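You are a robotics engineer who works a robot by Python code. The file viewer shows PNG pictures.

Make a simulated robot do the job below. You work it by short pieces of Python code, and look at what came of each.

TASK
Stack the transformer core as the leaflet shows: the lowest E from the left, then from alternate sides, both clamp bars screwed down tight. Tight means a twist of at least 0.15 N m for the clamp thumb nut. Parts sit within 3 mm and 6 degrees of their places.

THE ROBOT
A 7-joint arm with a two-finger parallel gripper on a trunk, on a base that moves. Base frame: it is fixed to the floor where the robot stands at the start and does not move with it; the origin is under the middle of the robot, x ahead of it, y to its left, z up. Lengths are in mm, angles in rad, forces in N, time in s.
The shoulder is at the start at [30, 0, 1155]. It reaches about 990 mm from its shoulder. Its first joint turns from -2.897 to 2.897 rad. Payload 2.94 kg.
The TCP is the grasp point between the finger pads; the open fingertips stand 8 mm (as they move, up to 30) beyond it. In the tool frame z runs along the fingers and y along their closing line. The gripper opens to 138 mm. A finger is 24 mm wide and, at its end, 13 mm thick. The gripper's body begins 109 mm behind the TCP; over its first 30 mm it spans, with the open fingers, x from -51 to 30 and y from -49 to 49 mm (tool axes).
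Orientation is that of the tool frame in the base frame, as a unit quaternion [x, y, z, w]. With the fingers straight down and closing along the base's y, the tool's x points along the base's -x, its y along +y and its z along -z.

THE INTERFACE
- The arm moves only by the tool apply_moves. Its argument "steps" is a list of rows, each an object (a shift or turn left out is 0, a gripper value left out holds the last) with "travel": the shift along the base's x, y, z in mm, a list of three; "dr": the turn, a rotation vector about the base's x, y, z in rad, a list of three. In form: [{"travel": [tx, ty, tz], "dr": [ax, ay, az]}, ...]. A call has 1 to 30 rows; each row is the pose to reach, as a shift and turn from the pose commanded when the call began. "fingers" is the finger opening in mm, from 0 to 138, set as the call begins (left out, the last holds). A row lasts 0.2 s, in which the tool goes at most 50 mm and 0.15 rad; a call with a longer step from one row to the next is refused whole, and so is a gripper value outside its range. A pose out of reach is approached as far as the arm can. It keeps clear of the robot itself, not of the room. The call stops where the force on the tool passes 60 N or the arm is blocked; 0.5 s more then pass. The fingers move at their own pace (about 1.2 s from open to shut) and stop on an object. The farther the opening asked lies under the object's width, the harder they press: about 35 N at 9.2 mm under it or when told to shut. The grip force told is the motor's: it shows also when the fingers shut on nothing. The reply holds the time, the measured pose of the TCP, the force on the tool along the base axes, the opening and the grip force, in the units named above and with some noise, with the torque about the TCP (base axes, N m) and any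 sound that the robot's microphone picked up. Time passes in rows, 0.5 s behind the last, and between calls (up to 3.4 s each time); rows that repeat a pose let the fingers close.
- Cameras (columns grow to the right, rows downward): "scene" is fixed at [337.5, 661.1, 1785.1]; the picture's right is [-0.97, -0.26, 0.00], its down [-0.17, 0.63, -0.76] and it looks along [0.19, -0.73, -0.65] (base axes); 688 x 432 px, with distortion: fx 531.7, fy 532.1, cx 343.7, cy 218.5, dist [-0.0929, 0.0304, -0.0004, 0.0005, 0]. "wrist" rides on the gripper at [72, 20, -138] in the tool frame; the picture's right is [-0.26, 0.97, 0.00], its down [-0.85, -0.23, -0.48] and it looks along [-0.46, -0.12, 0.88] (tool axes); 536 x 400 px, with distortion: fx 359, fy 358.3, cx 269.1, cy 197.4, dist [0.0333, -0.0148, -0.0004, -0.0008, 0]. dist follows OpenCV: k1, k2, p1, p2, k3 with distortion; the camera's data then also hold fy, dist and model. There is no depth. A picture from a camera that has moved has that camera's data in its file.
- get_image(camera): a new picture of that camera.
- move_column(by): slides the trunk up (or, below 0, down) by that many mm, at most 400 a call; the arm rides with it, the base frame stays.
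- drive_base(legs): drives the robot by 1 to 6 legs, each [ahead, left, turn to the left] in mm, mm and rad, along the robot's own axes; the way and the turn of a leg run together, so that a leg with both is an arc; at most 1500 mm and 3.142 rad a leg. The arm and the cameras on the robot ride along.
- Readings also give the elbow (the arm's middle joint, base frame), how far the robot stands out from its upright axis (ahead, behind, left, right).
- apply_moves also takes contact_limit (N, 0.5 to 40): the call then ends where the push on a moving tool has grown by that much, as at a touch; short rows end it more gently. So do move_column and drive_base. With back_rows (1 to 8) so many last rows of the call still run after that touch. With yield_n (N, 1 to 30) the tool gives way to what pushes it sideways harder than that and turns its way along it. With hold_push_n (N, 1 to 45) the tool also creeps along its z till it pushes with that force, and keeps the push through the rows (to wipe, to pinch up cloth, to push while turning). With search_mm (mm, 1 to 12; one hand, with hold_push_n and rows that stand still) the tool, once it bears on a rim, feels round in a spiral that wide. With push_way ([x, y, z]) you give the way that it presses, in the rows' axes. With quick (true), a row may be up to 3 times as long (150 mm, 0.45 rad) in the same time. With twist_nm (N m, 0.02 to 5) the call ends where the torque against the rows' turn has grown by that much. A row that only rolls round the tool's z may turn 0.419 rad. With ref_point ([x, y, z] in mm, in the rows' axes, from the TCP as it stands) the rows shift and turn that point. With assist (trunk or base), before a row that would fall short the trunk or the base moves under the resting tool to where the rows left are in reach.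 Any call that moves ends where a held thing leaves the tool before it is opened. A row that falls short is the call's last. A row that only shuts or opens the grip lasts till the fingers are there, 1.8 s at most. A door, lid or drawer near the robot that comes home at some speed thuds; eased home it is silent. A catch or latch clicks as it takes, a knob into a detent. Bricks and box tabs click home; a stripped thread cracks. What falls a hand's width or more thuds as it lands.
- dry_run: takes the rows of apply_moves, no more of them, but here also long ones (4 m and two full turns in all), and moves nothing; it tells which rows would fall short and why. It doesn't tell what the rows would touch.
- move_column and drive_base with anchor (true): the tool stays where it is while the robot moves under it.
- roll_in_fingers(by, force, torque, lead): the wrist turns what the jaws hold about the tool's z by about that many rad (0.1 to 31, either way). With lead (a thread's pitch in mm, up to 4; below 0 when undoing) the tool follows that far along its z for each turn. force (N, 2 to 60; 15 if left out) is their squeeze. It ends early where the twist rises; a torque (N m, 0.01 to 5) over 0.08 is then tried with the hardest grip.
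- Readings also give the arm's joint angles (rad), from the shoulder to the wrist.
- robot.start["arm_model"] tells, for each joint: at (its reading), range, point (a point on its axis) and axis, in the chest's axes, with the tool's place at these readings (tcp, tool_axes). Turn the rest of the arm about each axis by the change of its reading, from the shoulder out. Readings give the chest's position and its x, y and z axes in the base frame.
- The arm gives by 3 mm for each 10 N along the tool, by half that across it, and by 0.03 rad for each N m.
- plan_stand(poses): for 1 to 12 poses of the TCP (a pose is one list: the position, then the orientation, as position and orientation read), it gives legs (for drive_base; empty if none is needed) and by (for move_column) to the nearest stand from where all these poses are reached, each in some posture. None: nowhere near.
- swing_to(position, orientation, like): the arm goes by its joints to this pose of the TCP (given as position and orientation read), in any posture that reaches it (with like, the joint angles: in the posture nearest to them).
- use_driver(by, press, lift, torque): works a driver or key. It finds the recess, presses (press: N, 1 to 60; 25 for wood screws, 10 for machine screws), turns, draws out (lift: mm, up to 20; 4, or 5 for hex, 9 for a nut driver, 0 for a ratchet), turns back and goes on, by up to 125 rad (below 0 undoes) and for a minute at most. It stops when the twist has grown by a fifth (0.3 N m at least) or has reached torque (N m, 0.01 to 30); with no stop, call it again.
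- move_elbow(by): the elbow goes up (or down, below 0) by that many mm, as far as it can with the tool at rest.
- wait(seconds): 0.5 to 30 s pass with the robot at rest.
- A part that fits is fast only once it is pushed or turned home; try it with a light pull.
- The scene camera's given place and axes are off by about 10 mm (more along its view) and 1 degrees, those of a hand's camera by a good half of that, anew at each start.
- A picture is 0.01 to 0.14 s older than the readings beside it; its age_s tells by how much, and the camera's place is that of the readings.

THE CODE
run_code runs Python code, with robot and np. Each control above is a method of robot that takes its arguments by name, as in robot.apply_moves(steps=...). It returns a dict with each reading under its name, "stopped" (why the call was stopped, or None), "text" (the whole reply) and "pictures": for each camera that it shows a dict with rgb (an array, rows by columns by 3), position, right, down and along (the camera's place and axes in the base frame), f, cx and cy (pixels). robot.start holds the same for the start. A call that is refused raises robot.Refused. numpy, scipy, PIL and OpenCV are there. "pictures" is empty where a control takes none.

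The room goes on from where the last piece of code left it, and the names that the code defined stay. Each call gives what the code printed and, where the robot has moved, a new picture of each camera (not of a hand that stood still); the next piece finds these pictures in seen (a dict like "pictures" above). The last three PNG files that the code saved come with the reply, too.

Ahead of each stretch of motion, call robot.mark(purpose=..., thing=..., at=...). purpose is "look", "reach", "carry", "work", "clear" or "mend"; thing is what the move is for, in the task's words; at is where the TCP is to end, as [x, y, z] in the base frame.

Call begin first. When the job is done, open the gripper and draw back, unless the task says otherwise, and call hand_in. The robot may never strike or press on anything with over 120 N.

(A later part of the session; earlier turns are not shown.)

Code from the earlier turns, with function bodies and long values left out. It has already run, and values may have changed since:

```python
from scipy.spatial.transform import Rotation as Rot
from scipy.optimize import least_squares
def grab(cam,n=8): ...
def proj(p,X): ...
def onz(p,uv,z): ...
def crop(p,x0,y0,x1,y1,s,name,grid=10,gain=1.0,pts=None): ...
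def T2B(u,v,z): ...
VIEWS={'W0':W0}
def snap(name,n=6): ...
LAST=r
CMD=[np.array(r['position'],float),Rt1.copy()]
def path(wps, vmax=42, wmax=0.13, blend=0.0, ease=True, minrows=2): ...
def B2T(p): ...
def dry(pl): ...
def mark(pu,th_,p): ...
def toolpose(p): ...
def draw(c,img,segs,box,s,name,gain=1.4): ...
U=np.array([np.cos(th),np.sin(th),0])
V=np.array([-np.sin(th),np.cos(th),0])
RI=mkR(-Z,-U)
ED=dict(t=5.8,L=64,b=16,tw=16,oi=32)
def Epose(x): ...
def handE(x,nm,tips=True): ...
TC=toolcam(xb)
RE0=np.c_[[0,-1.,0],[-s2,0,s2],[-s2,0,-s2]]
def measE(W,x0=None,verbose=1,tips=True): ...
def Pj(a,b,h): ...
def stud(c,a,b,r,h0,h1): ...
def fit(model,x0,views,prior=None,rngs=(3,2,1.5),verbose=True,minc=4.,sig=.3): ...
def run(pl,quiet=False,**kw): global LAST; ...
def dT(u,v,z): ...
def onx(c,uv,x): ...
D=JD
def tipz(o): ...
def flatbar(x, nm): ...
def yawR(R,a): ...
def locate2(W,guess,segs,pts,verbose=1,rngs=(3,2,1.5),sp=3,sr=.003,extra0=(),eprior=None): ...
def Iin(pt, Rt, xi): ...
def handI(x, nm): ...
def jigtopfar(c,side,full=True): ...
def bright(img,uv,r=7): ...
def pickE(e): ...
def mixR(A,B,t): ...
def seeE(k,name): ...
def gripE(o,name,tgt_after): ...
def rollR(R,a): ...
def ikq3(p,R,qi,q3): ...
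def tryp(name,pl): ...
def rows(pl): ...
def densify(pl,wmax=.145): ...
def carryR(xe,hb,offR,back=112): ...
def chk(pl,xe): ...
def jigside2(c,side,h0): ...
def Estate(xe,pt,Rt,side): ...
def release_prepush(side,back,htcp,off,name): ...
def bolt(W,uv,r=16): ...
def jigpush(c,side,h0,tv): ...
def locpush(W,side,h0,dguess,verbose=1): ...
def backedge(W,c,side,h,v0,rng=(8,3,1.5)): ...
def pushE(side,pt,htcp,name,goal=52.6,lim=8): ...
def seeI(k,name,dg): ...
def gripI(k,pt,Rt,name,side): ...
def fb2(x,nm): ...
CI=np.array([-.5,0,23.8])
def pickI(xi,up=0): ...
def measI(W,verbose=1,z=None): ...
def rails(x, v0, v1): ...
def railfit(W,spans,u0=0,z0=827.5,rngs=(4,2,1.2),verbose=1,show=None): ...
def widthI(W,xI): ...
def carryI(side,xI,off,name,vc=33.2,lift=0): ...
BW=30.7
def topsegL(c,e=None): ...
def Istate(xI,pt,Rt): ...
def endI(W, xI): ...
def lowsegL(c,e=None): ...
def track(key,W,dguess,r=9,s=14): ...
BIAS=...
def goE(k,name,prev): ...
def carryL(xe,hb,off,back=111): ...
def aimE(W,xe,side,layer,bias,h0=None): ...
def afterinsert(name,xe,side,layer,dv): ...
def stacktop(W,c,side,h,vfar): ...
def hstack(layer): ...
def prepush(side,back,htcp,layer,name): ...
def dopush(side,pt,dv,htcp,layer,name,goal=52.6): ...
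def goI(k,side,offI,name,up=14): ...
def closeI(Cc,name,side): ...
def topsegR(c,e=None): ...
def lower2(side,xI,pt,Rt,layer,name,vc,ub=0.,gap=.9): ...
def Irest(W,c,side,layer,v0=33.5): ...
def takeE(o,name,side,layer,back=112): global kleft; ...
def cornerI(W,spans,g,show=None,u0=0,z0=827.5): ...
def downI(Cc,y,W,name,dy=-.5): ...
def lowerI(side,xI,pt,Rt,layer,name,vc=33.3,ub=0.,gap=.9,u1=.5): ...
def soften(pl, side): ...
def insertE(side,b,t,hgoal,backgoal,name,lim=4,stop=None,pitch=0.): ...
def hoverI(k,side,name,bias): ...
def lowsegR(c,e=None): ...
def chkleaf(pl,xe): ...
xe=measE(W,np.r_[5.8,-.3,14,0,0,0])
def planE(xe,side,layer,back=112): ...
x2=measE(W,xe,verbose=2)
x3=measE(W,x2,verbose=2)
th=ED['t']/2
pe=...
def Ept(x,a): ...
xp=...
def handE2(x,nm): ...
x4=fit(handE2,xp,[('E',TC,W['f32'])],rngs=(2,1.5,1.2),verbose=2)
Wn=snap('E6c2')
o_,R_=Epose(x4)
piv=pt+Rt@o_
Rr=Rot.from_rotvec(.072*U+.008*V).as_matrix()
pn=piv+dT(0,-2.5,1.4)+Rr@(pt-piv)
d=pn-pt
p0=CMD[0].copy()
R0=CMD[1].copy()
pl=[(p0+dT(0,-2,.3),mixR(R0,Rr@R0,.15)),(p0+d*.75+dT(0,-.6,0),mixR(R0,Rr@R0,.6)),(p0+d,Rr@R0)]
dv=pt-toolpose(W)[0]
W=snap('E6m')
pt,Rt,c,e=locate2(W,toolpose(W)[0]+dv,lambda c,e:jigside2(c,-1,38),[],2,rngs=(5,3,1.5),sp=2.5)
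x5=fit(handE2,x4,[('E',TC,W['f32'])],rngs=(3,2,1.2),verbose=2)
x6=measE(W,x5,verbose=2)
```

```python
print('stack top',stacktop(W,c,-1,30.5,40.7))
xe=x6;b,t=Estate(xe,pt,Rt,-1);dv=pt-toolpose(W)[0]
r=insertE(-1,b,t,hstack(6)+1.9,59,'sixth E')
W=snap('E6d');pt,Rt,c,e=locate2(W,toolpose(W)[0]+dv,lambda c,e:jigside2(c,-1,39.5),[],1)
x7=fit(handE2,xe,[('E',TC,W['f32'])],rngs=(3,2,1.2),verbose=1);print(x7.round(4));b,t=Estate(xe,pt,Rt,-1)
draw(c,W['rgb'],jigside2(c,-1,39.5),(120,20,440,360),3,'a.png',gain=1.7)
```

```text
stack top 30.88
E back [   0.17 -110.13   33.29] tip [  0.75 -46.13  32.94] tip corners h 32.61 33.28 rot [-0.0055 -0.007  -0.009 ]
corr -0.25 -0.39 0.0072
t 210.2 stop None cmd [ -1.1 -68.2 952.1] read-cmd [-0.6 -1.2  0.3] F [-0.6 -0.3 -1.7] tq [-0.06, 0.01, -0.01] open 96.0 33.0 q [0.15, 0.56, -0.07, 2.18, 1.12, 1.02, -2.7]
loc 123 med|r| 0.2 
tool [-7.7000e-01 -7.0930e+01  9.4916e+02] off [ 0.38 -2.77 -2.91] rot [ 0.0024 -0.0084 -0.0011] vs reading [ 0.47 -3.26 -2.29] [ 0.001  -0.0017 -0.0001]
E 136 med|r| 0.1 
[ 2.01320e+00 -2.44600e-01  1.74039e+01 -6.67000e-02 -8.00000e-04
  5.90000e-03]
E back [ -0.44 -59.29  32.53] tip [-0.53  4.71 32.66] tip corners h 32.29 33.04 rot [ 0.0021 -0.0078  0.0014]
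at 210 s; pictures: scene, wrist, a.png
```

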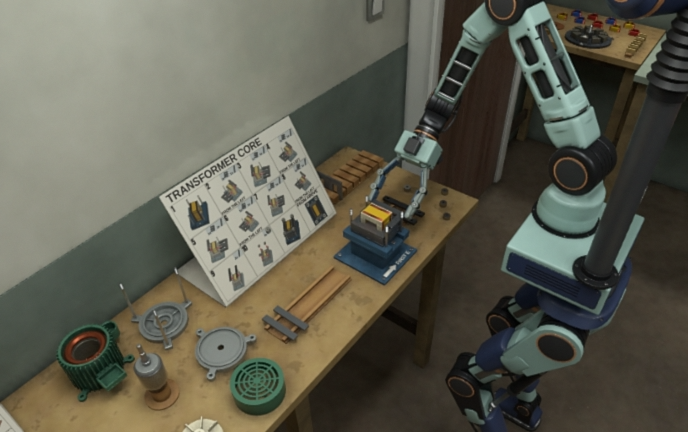

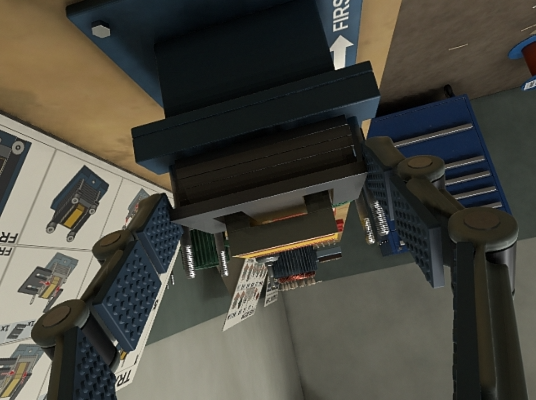

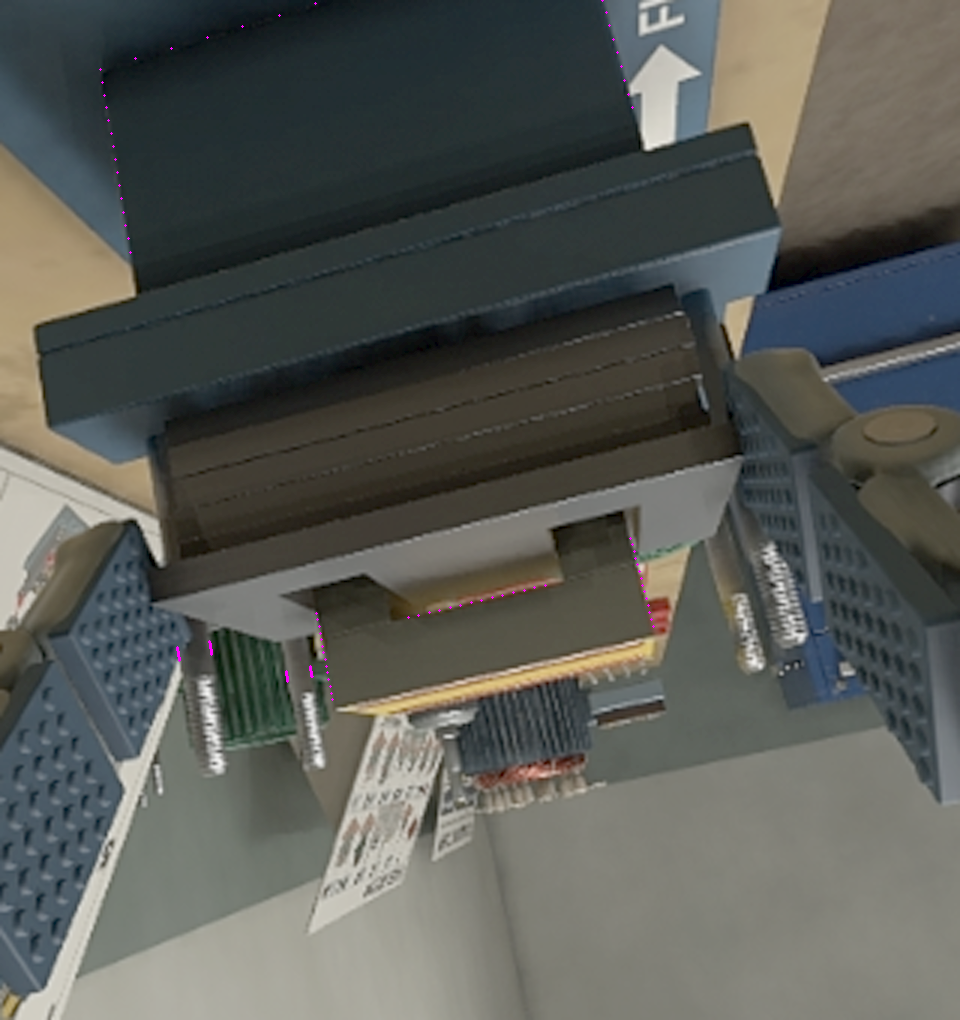

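```python
pt,dv_=prepush(-1,59.3,58.3,6,'sixth E')
```

```text
t 213.7 stop None cmd [-4.000e-01 -7.800e+01  9.606e+02] read-cmd [-0.5 -0.1  1.3] F [0.5 1.1 0.4] tq [0.06, 0.02, -0.02] open 39.8 0.1 q [-0.59, 0.35, -0.33, 2.12, 0.18, 0.7, -1.42]
bolts [[357.7, 117.1], [187.2, 163.1]]
loc 138 med|r| 0.1 
pts [[-0.1, -0.2], [0.1, -0.1]]
tool [-5.2000e-01 -7.7520e+01  9.5987e+02] off [-0.12  0.48 -0.76] rot [ 0.0024 -0.003  -0.003 ] vs reading [ 0.01 -2.02 -1.47] [ 0.0019 -0.0027  0.0011]
h tcp 58.94
at 214 s; pictures: scene, wrist, a.png
```

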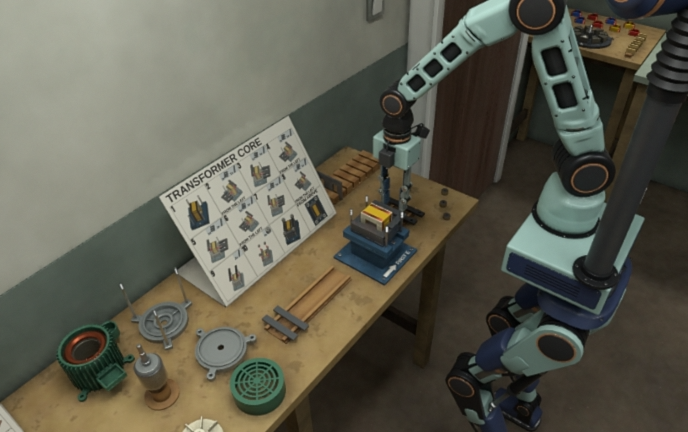

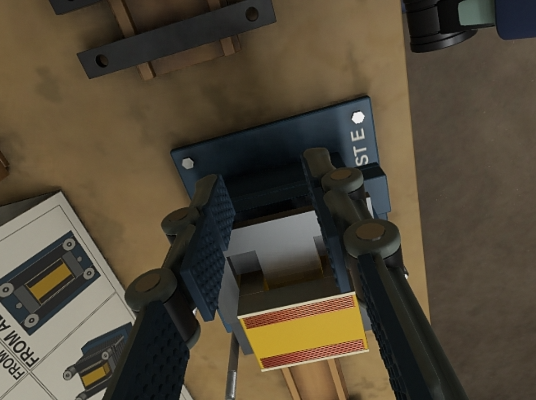

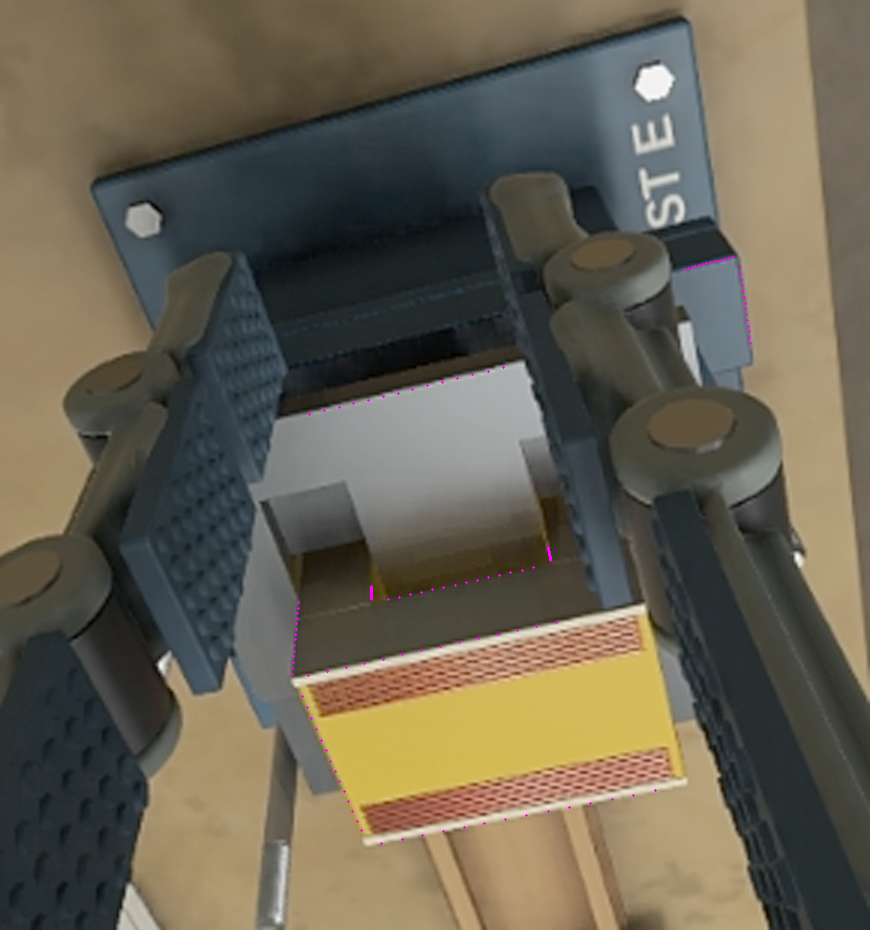

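```python
pt=dopush(-1,pt,dv_,58.5,6,'sixth E',goal=52.3)
```

```text
t 215.2 stop None cmd [ 1.000e-01 -5.280e+01  9.602e+02] read-cmd [-0.3 -1.3  0.6] F [-0.1 -0.6 -0.9] tq [-0.03, 0.05, 0.0] open 39.8 0.1 q [-0.62, 0.36, -0.31, 2.09, 0.17, 0.71, -1.36]
bolts [[353.1, 87.2], [176.0, 137.1]]
loc 146 med|r| 0.1 
pts [[-0.1, -0.2], [0.1, -0.3]]
tool [-3.6000e-01 -5.4910e+01  9.5947e+02] off [-0.48 -2.13 -0.72] rot [ 0.002  -0.0024 -0.003 ] vs reading [ 0.35 -1.79 -0.64] [ 0.0008 -0.0011 -0.0007]
h tcp 58.54 back [4.1639e+01 3.0000e-03]
at 215 s; pictures: scene, wrist, b.png
```

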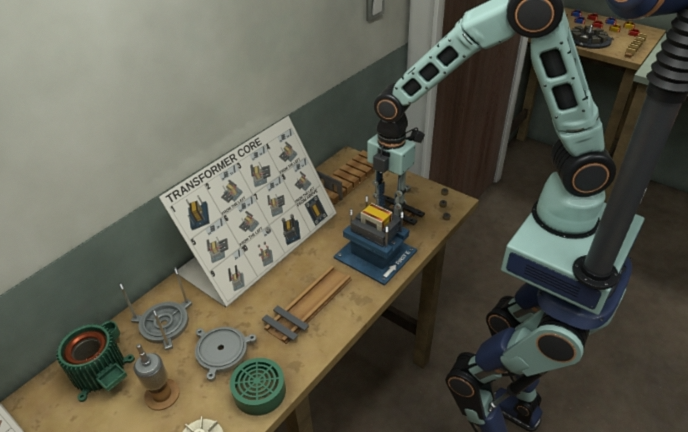

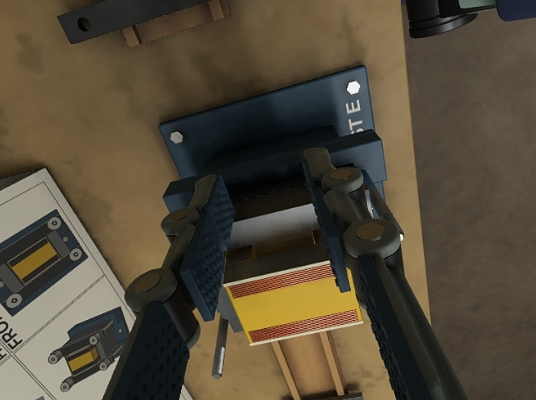

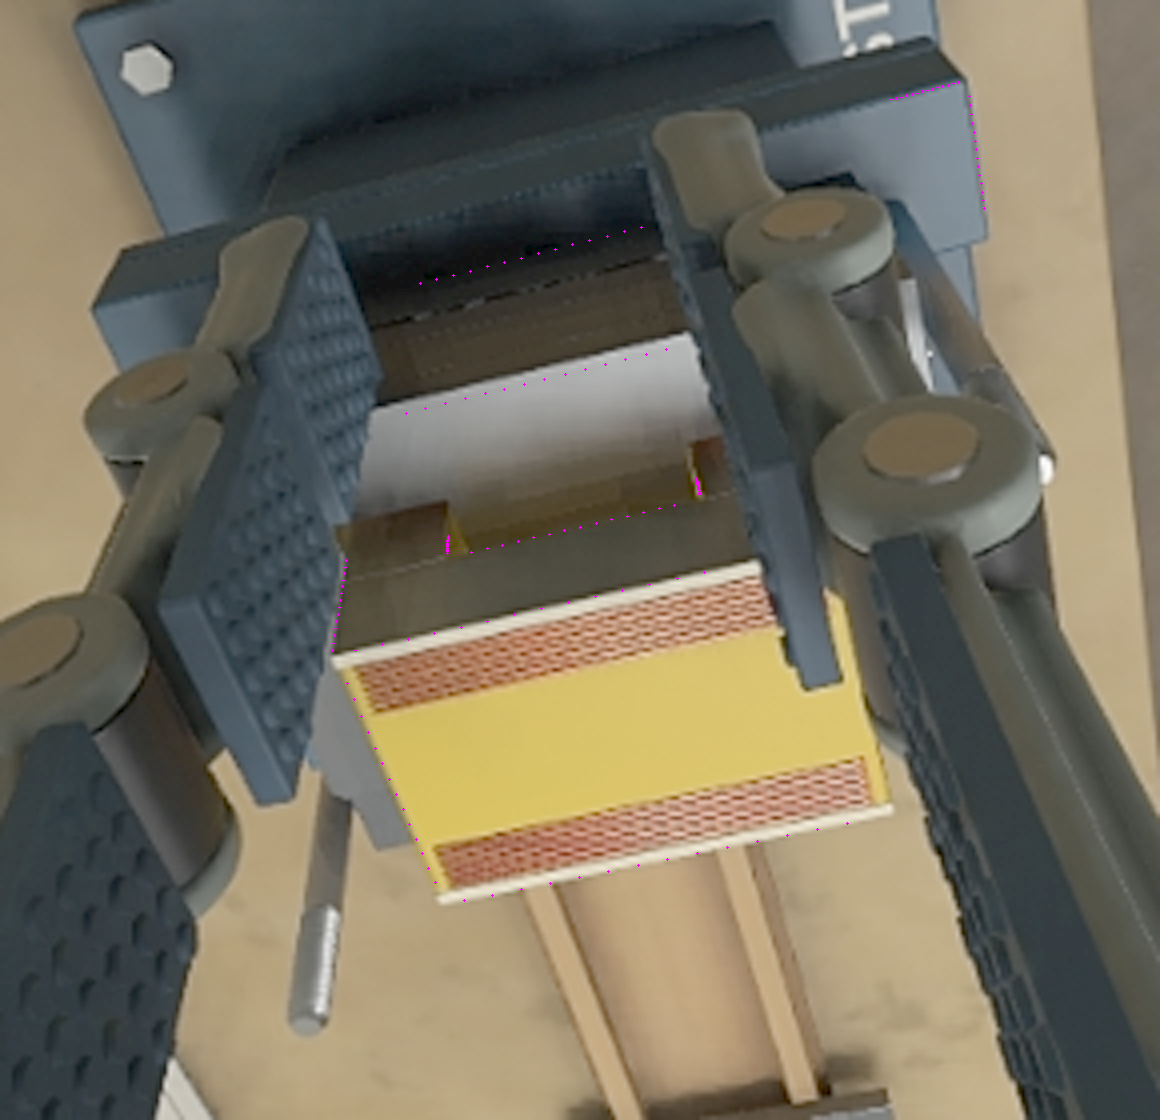

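```python
dv_=pt-toolpose(VIEWS['sixth Ef'])[0]
mark('work','sixth E',CMD[0]+dT(0,1.5,0));r=run([(CMD[0]+dT(0,1.5,0),CMD[1])],contact_limit=8)
W=snap('E6g');pt,Rt,c=locpush(W,-1,40,dv_,1);print('back',backedge(W,c,-1,36,40,(3,1.5)).round(3))
draw(c,W['rgb'],[(Pj(-17,-40,h),Pj(17,-40,h)) for h in(0,36)],(140,120,430,400),4,'c.png',gain=1.8)
W,Cc,y,sp=hoverI(5,-1,'sixth I',BIAS['I']+dT(-1.5,-1.2,0))
```

```text
t 215.7 stop None cmd [ 1.000e-01 -5.130e+01  9.602e+02] read-cmd [-2.1 -2.9  1.3] F [-0.1 -2.4  0.6] tq [-0.08, 0.05, 0.04] open 39.8 0.0 q [-0.63, 0.36, -0.31, 2.09, 0.17, 0.71, -1.36]
bolts [[353.3, 84.5], [176.3, 134.5]]
loc 145 med|r| 0.12 
pts [[-0.1, -0.1], [-0.0, -0.3]]
tool [ 2.5000e-01 -5.3420e+01  9.6046e+02] off [ 0.13 -2.14  0.27] rot [ 0.0029 -0.0023 -0.0026] vs reading [ 1.58 -1.36 -0.8 ] [ 0.0005 -0.0029 -0.0013]
back [4.0135e+01 3.0000e-03]
every row is in reach
t 219.9 stop None cmd [ 78.5 291.1 871.3] read-cmd [-0.5  0.5  0.3] F [ 0.3 -0.8  0.1] tq [-0.02, 0.01, -0.02] open 22.9 0.0 q [-0.94, 1.25, -0.44, 0.74, 0.49, 1.28, 0.63]
sixth I 144 med|r| 0.09 
I [2.76690e+01 2.90929e+02 2.00000e-03 1.56170e+01] tool [ 76.28 291.52 870.63] rot [-0.0007  0.0018 -0.0037]
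  next 6 [2.95670e+01 3.26076e+02 1.00000e-03 1.56680e+01] was [ 29.56 326.14 832.9   -0.  ]
r 270 med|r| 0.12 
rail [-7.40000e-02  2.00000e-03  8.27427e+02] I [7.57010e+01 2.90012e+02 2.00000e-03 1.56190e+01] corner in tool [-2.51 -0.48 37.73] yaw tool -0.0048
at 220 s; pictures: scene, wrist, c.png, a.png, b.png
```

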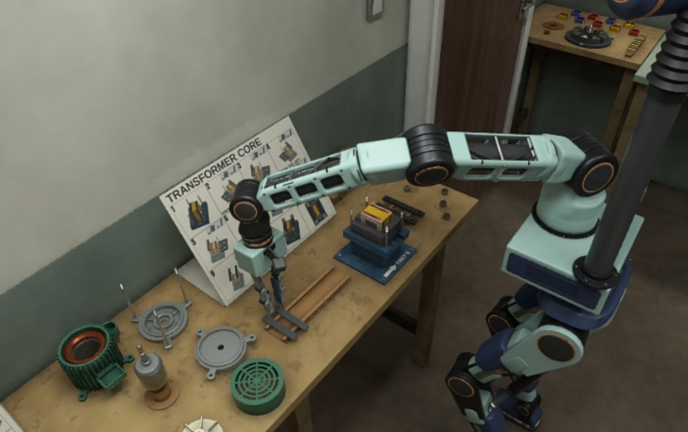

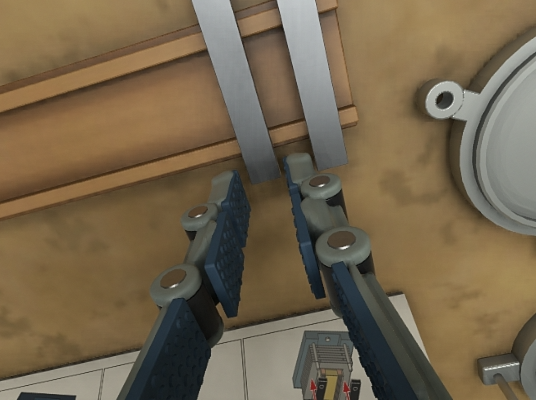

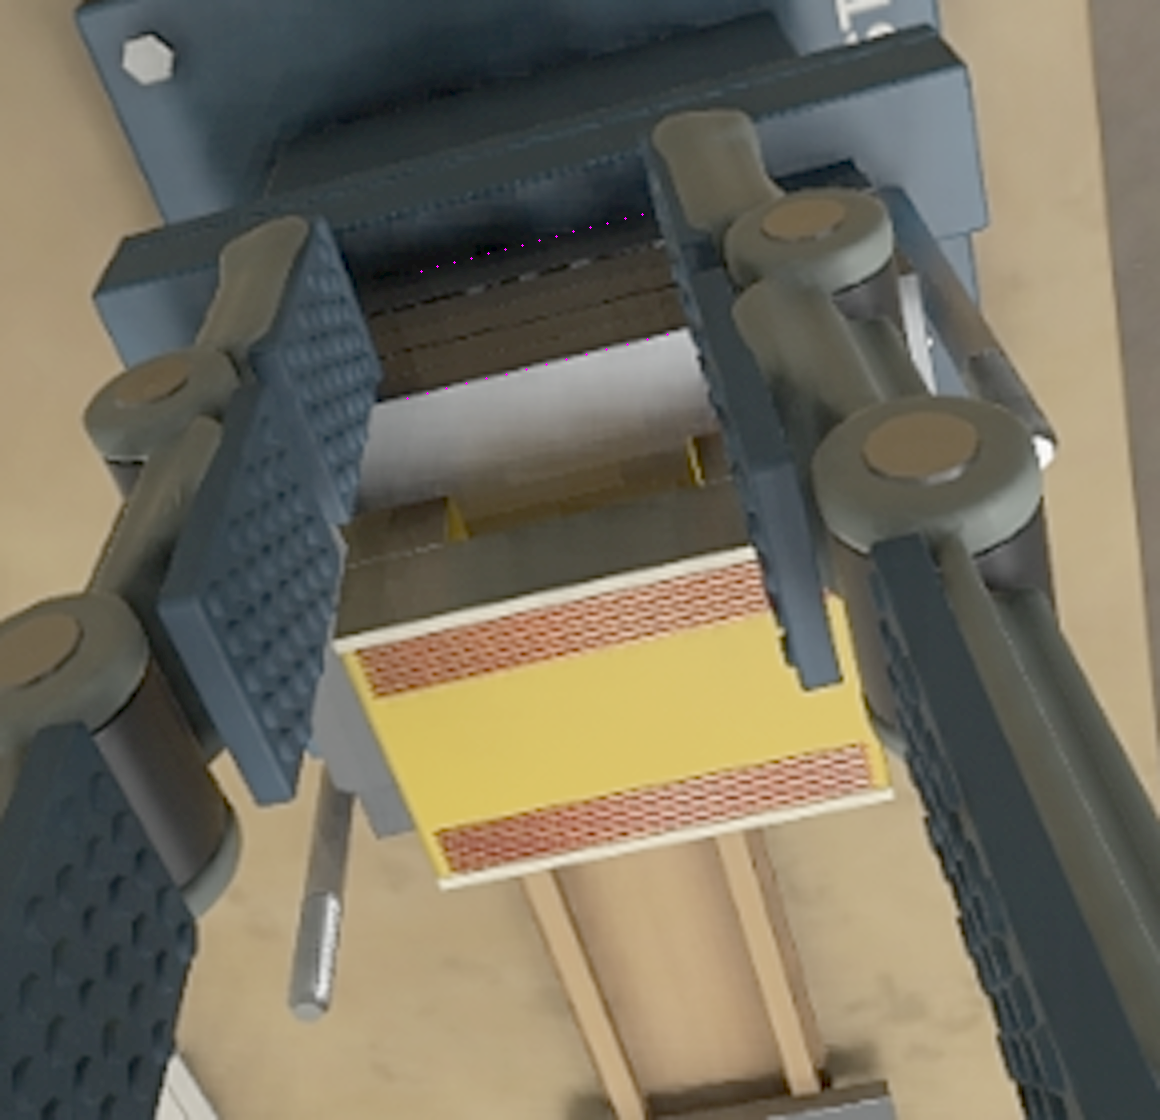

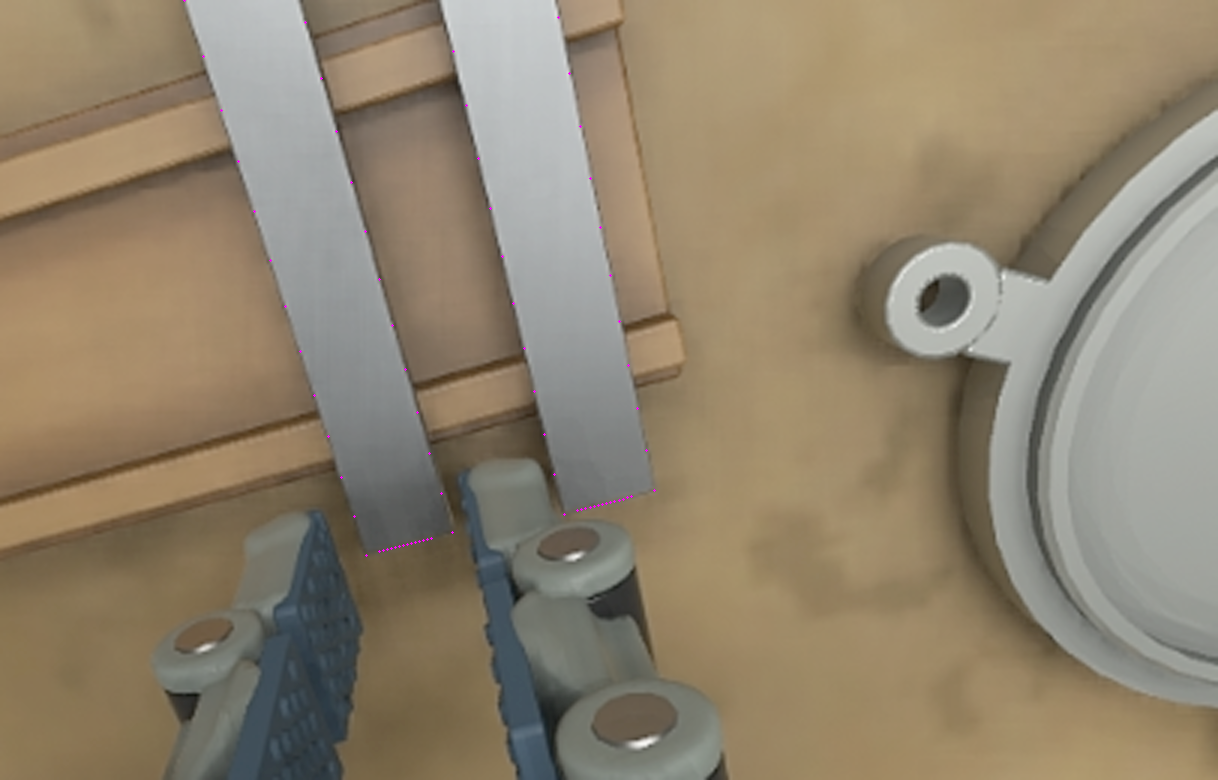

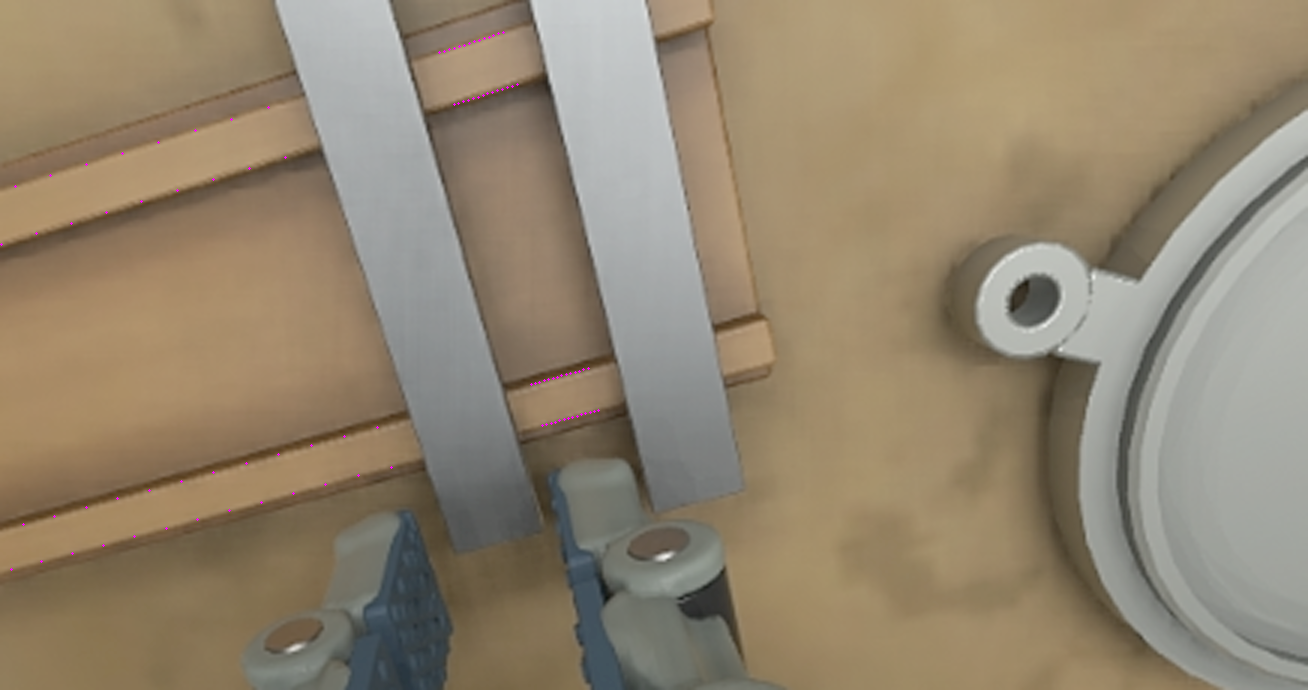

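```python
r=downI(Cc,y,W,'sixth I',dy=-.5)
W=snap('I6d');Cc,y,zt=cornerI(W,sp,CI+[0,.2,0],show='b.png')
ok=not r['stopped'] and 22.3<Cc[2]<24.7 and abs(Cc[0])<2 and abs(Cc[1])<2.5
if ok: xI=closeI(Cc,'sixth I',1)
```

```text
d [  0.87  -0.69 -14.04] 0.0068
t 221.0 stop None cmd [ 79.4 290.4 857.2] read-cmd [-1.  -1.6  1.5] F [-0.5 -0.  -0.2] tq [0.03, -0.01, 0.01] open 22.9 0.0 q [-0.94, 1.27, -0.47, 0.74, 0.53, 1.27, 0.6]
r 292 med|r| 0.15 
rail [1.08400e+00 2.00000e-03 8.27167e+02] I [7.66370e+01 2.90718e+02 1.00000e-03 1.56200e+01] corner in tool [ 0.    0.75 24.05] yaw tool 0.0043
open 16.1 33.1
I 138 med|r| 0.09 
[-8.1300e-02 -5.5050e-01  2.4054e+01  1.6900e-02 -8.0000e-02]
at 222 s; pictures: scene, wrist, b.png
```

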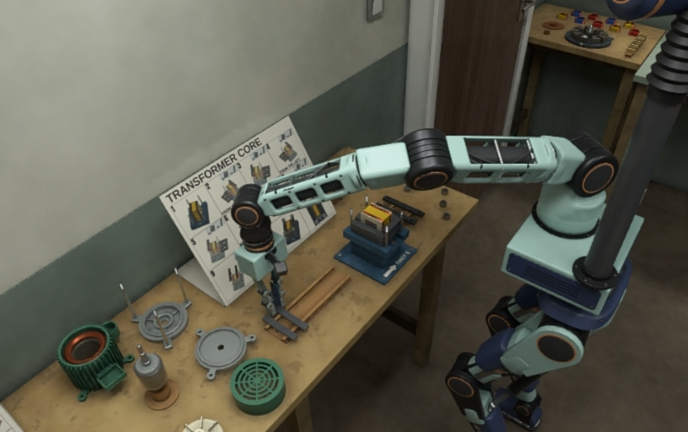

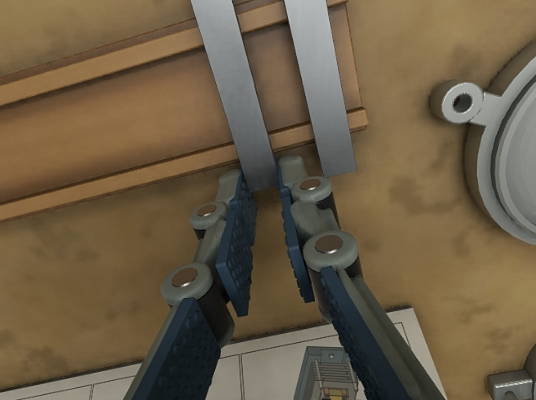

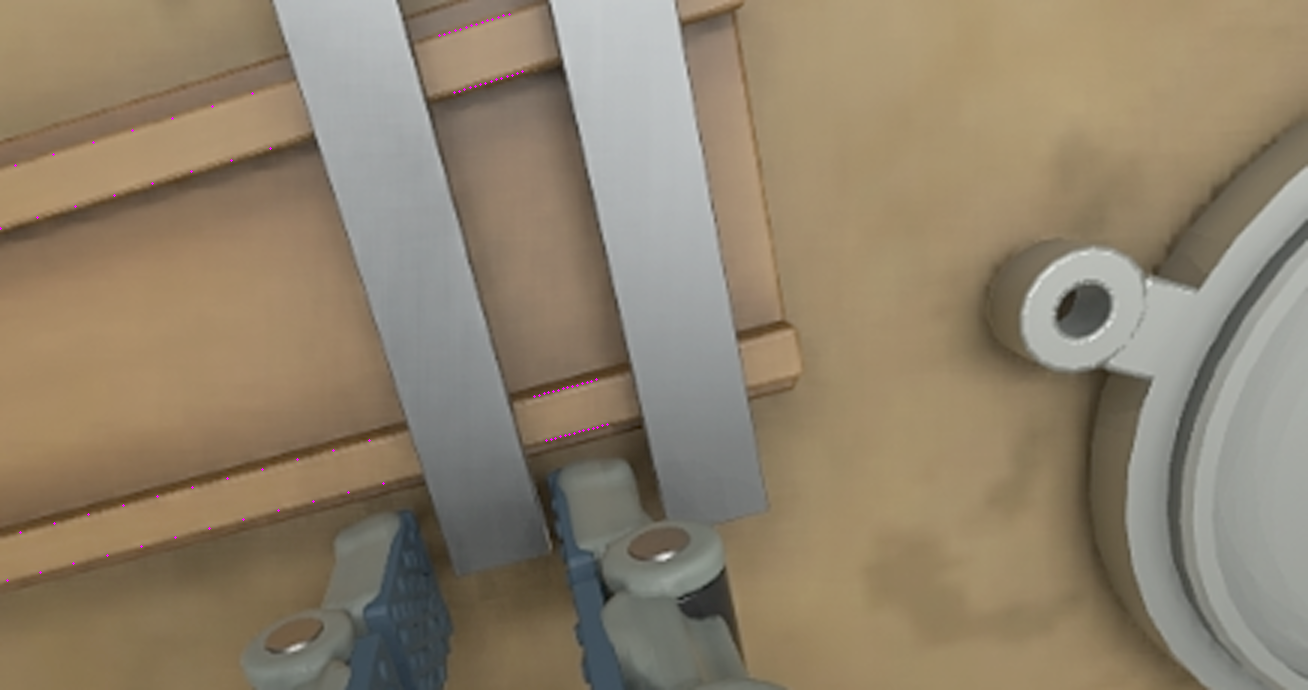

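```python
r=carryI(1,xI,dT(-1.5,.8,.5),'sixth I',vc=33.0,lift=14)
W=snap('I6h');xI2=measI(W,z=xI[2]);print(xI2.round(4))
pts=track('hoverL',W,BIAS['hL'])
def topsegL(c,e=None):
    P=Pj;bv,bh=D['bv'],D['bh']
    return [(P(-BW,-bv,bh),P(BW,-bv,bh),.05,.95),(P(-20,49.5,0),P(45,49.5,0),0,1)]+stud(c,52,-32,2.92,38,46)
pt,Rt,c,e=locate2(W,toolpose(W)[0]+BIAS['hL'],topsegL,pts,2)
x=endI(W,xI2);xI3=xI2.copy();xI3[[0,1,3]]=x
Istate(xI2,pt,Rt);Istate(xI3,pt,Rt)
draw(c,W['rgb'],topsegL(c),(60,0,330,230),4,'a.png')
```

```text
t 224.7 stop stopped in row 13: the held thing left the tool; the commanded pose is now the measured one cmd [  51.5   60.3 1012.7] read-cmd [-1.2 -1.   0.4] F [-0.4  0.3 -0.4] tq [0.0, 0.0, 0.0] open 5.8 0.0 q [-0.97, 0.56, -0.6, 1.69, 0.36, 1.02, 0.26]
['stopped in row 13: the held thing left the tool; the commanded pose is now the measured one']
I 63 med|r| 0.05 
[ 1.1000e-02  3.5670e-01  2.4054e+01 -1.3300e-02 -7.9900e-02]
loc 90 med|r| 0.32 {0: 0.07, 1: 0.57, 2: 0.91, 3: 0.92}
pts [[-2.0, 0.8], [-2.5, 0.4], [-0.4, -1.3], [0.1, 0.5], [6.0, -0.1]]
tool [  49.02   61.55 1012.24] off [-2.51  1.22 -0.47] rot [ 0.0115 -0.0123  0.0154] vs reading [-1.74  1.62 -0.19] [ 0.0115 -0.0123  0.0154]
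end refit [-0.3537  0.3601 -0.0134]
I bottom: far end [49.5  62.27 81.28] near end [-46.16  59.74  73.56] centre u 1.43
I bottom: far end [49.86 62.28 81.28] near end [-45.79  59.74  73.56] centre u 1.79
at 225 s; pictures: scene, wrist, a.png
```

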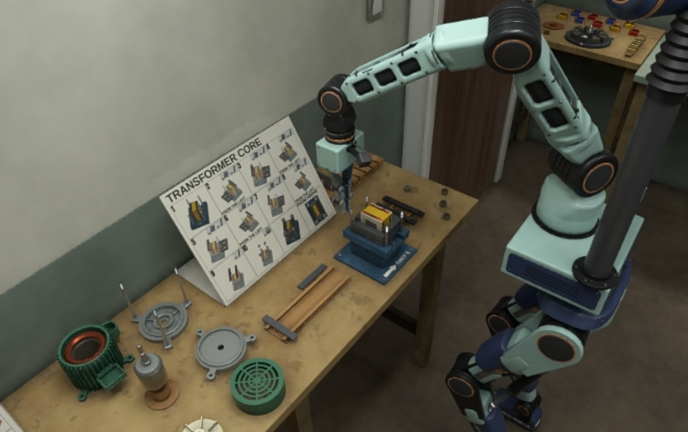

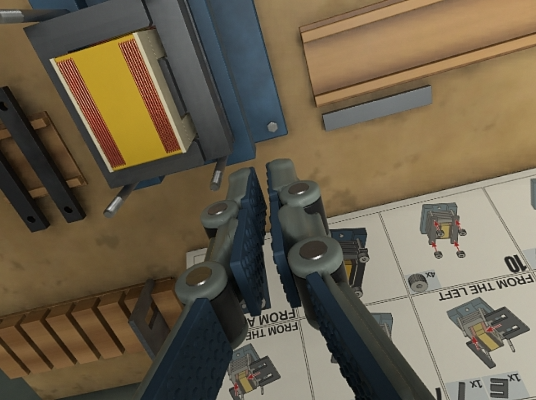

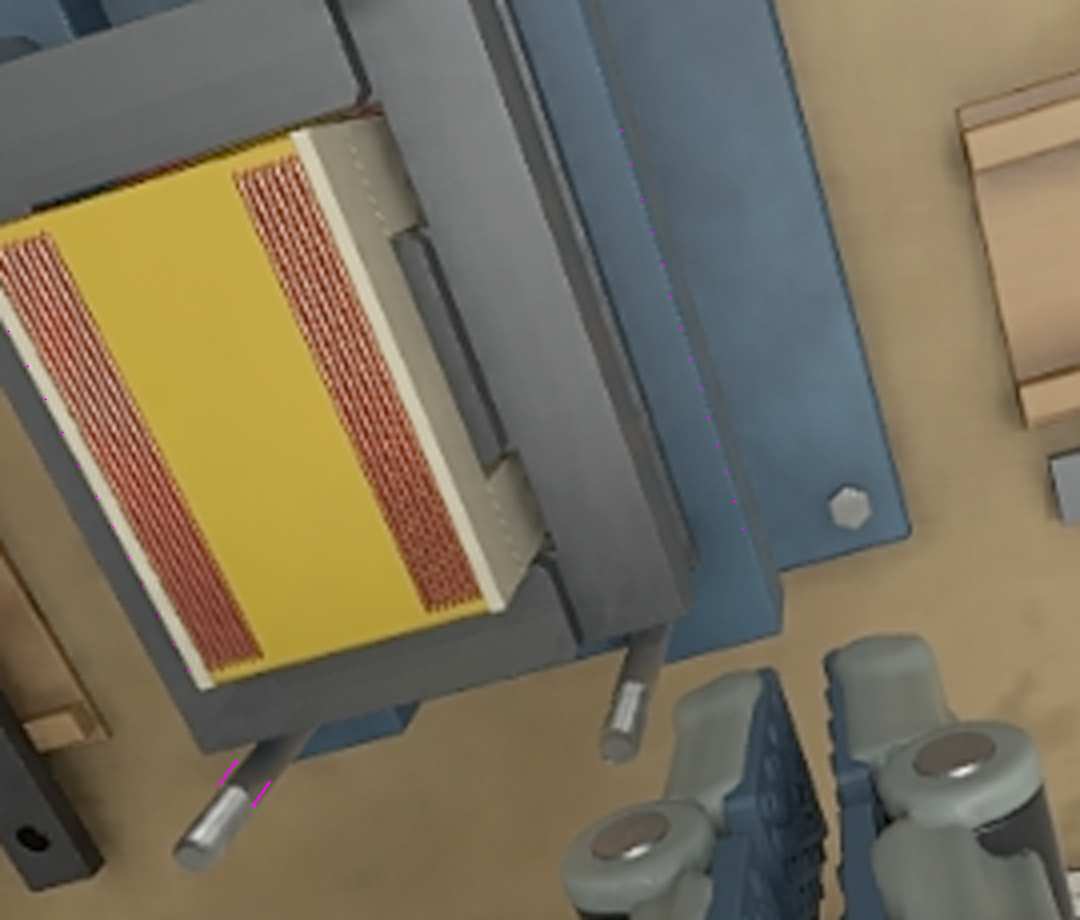

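```python
print(LAST['text'])
W=snap('I6m');p,R=toolpose(W);bv,bh=D['bv'],D['bh']
crop(W,280,0,536,170,5,'a.png',gain=1.3)
crop(W,0,0,300,240,4,'b.png',gain=1.5)
S=grab('scene',6);crop(S,250,190,440,350,6,'c.png',gain=1.3)
```

```text
clock: 224.7
position: [616.7, -254.1, 1013.1]
orientation: [0.197, 0.98, 0.001, -0.004]
wrist_force: [-0.3, 0.4, -0.4]
torque: [0.0, 0.0, 0.0]
opening: 5.8
gripper_force: 0.0
joint angles: [-0.972, 0.555, -0.604, 1.686, 0.363, 1.025, 0.255]
elbow: [307.6, -225.0, 1441.5]
joints allow a turn about the tool's z of: [3.316, -4.363]
trunk travel left (down, up): [-372.0, 82.0]
robot x, y, heading: [87.8, -310.3, -0.385]
stands out: [518.0, 283.0, 302.0, 283.0]
chest position: [91.0, -314.8, 1151.1]
chest axes: [[0.9262, -0.377, -0.0001], [0.377, 0.9262, 0.0], [0.0001, 0.0, 1.0]]
stopped in row 13: the held thing left the tool; the commanded pose is now the measured one
at 225 s; pictures: a.png, b.png, c.png
```

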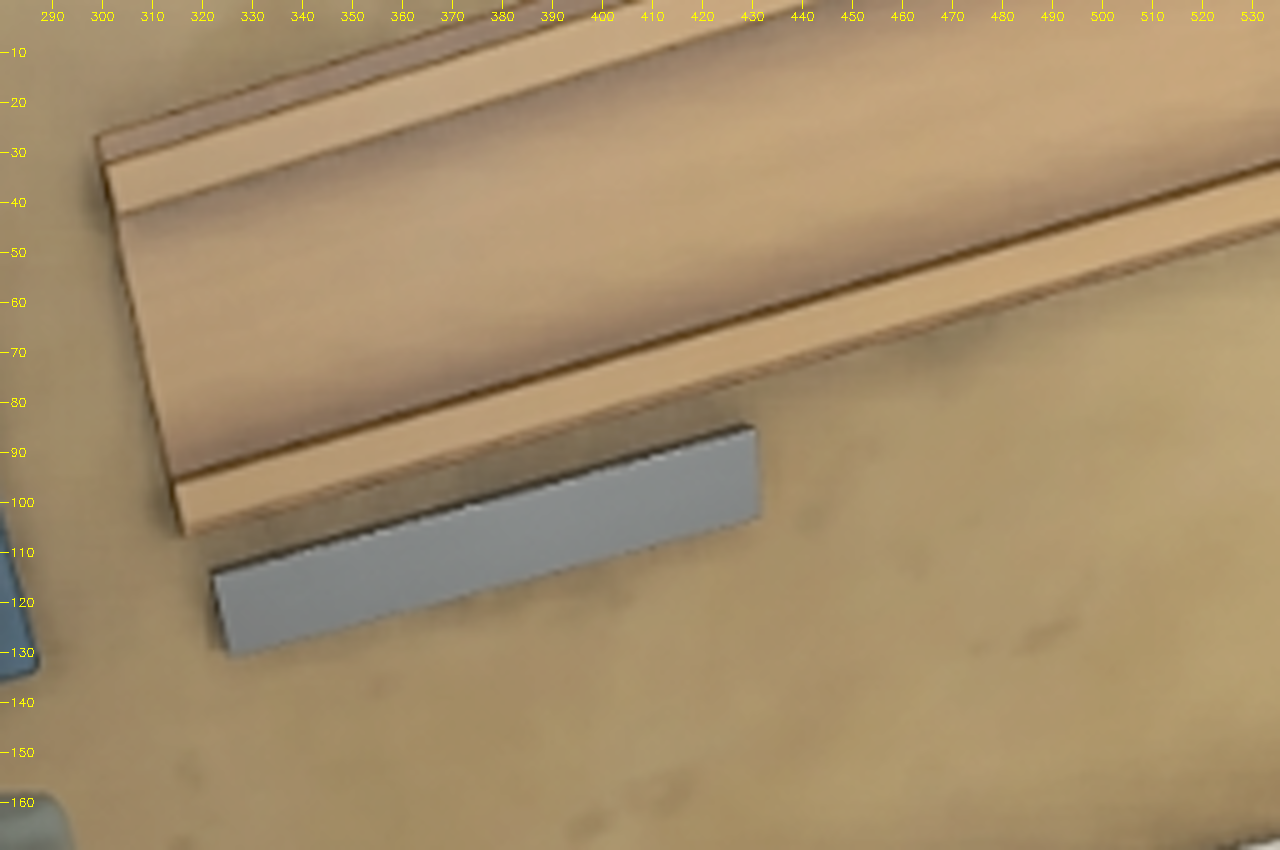

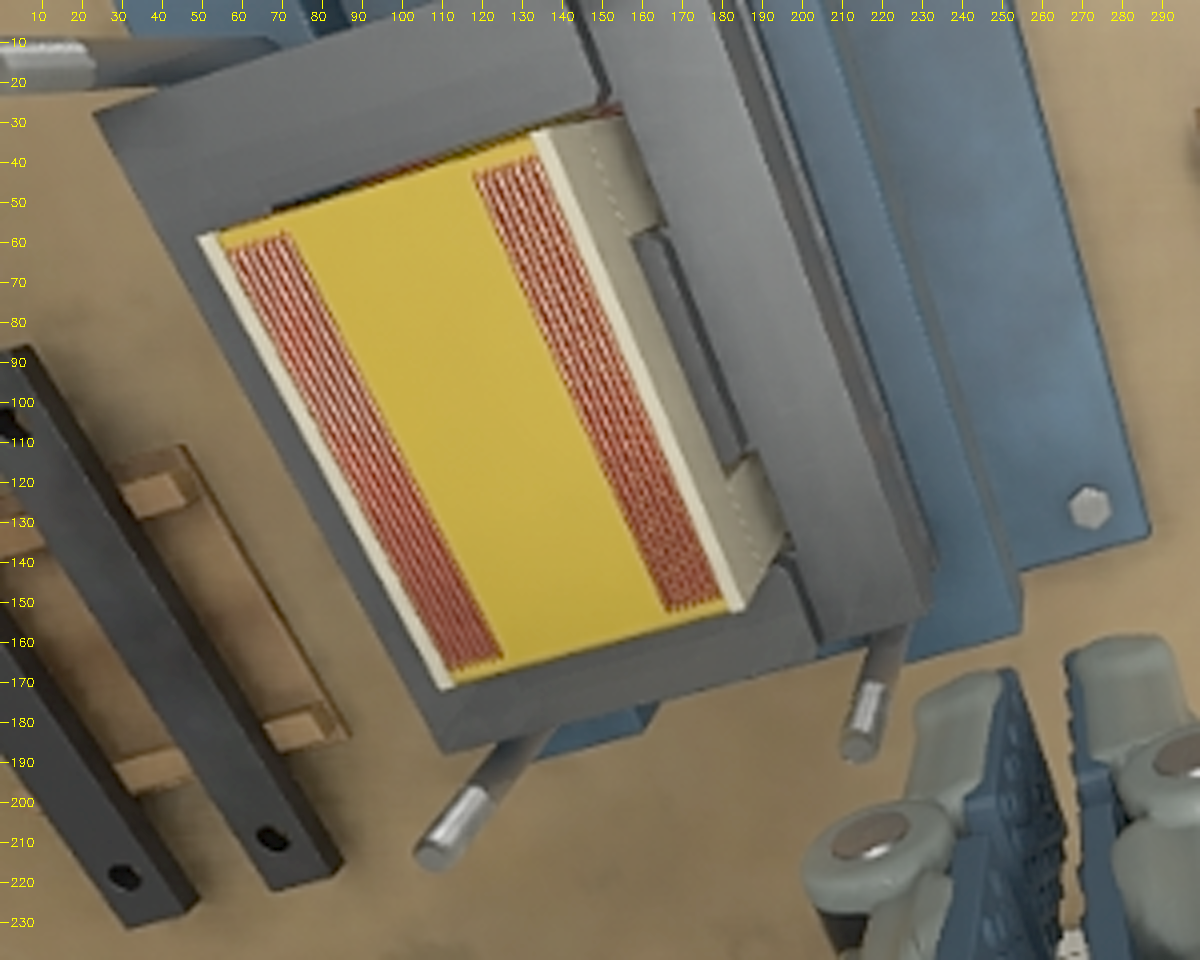

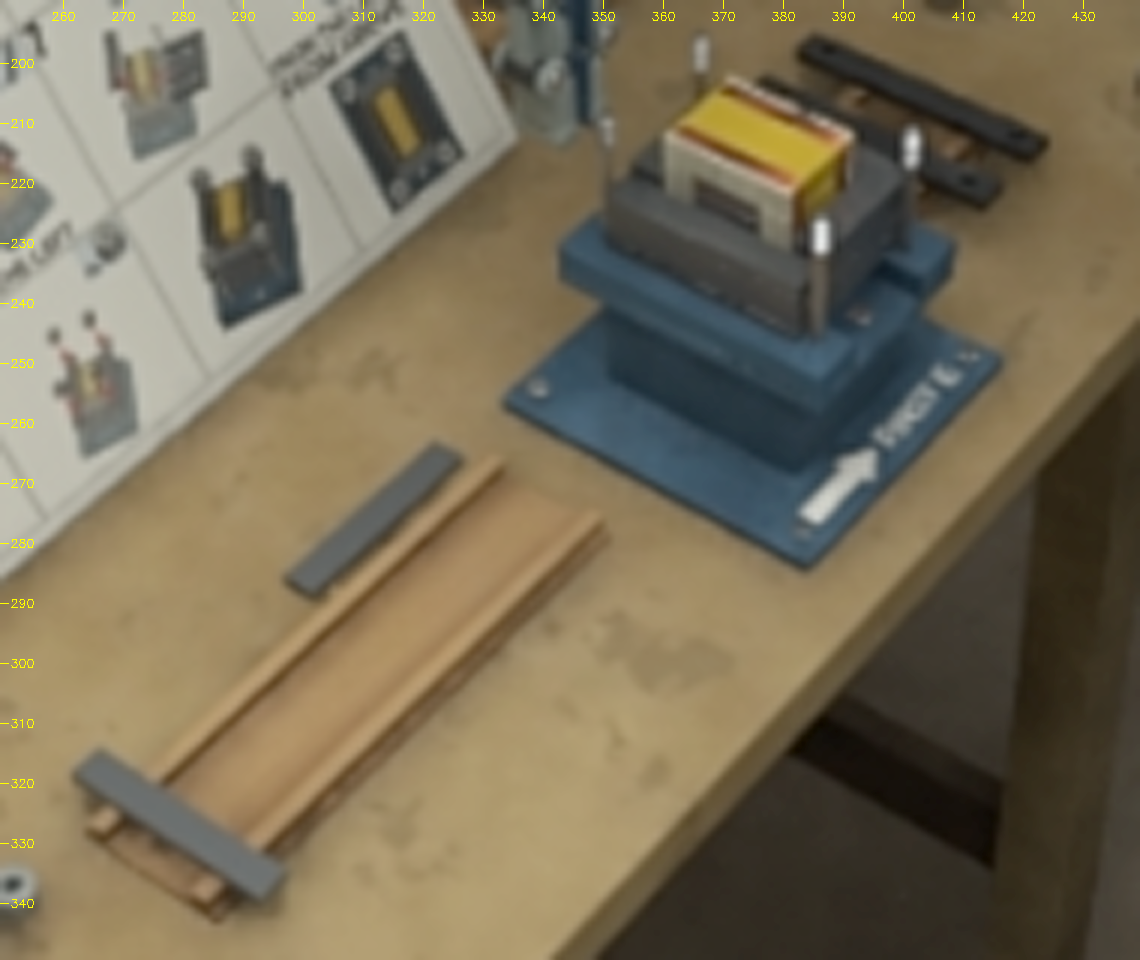

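```python
pts=[(Pj(52,32,65.45),(214,186.3)),(Pj(52,-32,65.45),(108,212.7)),(Pj(68,63,-73.7),(272,126.3)),(Pj(BW,bv,bh),(185.3,151)),(Pj(BW,-bv,bh),(110,171.7)),(Pj(-BW,-bv,bh),(48.7,58.3)),(Pj(-BW,bv,bh),(136,31.5))]
def topseg2(c,e=None):
    P=Pj;bv,bh=D['bv'],D['bh']
    return [(P(-BW,-bv,bh),P(BW,-bv,bh),.05,.95),(P(-BW,bv,bh),P(BW,bv,bh),.05,.95)]+stud(c,52,-32,2.92,38,46)
pt,Rt,c,e=locate2(W,p+dT(-1,1.5,0),topseg2,pts,2)
cs=np.array([B2T(onz(c,uv,823.8)).ravel() for uv in[(322,114.5),(430.3,85.3),(432,103),(325.5,130.7)]]);print(cs.round(2))
m=cs.mean(0);xb=fit(lambda x,nm:flatbar(np.r_[x[:2],x[2],x[3],96,15.65],0),[m[0],m[1],823.8,np.pi/2],[('I',c,W['f32'])],verbose=2,minc=3);print(xb.round(3))
print('rail corner',B2T(onz(c,(316.5,106),827.5)).round(1),'rail far edge',B2T(onz(c,(430,73.5),827.5)).round(1),'base edge',B2T(onz(c,(430,75.3),821)).round(1),'plate corner',B2T(onz(c,(287,133.5),824)).round(1))
for nm,Rg in(('x=+U',yawR(RI,np.pi)),('x=+U neg',yawR(RI,-np.pi+.001))):
    pl=path([(T2B(xb[0]+13,xb[1],930),mixR(CMD[1],yawR(RI,(-1 if nm=='x=+U' else 1)*np.pi/2),1)),(T2B(xb[0]+13,xb[1],850),Rg)],blend=1);print(nm);dry(pl)
```

```text
loc 95 med|r| 0.08 {0: -0.12, 1: -0.04, 2: 0.43, 3: 0.15}
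pts [[-0.6, -0.1], [-0.6, 0.9], [-0.2, -0.2], [0.4, 0.0], [-0.3, -0.1], [-0.1, 0.4], [-0.1, -0.2]]
tool [  50.92   62.62 1012.58] off [-0.61  2.3  -0.14] rot [-0.0039 -0.0005 -0.0021] vs reading [0.16 2.7  0.15] [-0.0039 -0.0005 -0.0021]
[[ 71.05 109.21 823.8 ]
 [ 71.91 204.48 823.8 ]
 [ 87.83 204.93 823.8 ]
 [ 86.67 109.26 823.8 ]]
I 81 med|r| 0.07 {0: -0.0, 1: -0.01, 2: 0.02, 3: -0.03}
[ 80.333 157.708 820.857   1.564]
rail corner [[ 61.2 105.8 827.5]] rail far edge [[ 60.9 203.5 827.5]] base edge [[ 64.1 205.8 821. ]] plate corner [[ 79.5  74.5 824. ]]
x=+U
would fall short: row 26 (row 26: joint 7 at its end (1 is at the shoulder); short by 4.0 mm and 0.087 rad; another posture of the arm reaches the last pose; with assist the robot looks for a place from which the rows are in reach)
x=+U neg
every row is in reach
at 225 s; pictures: scene, wrist
```

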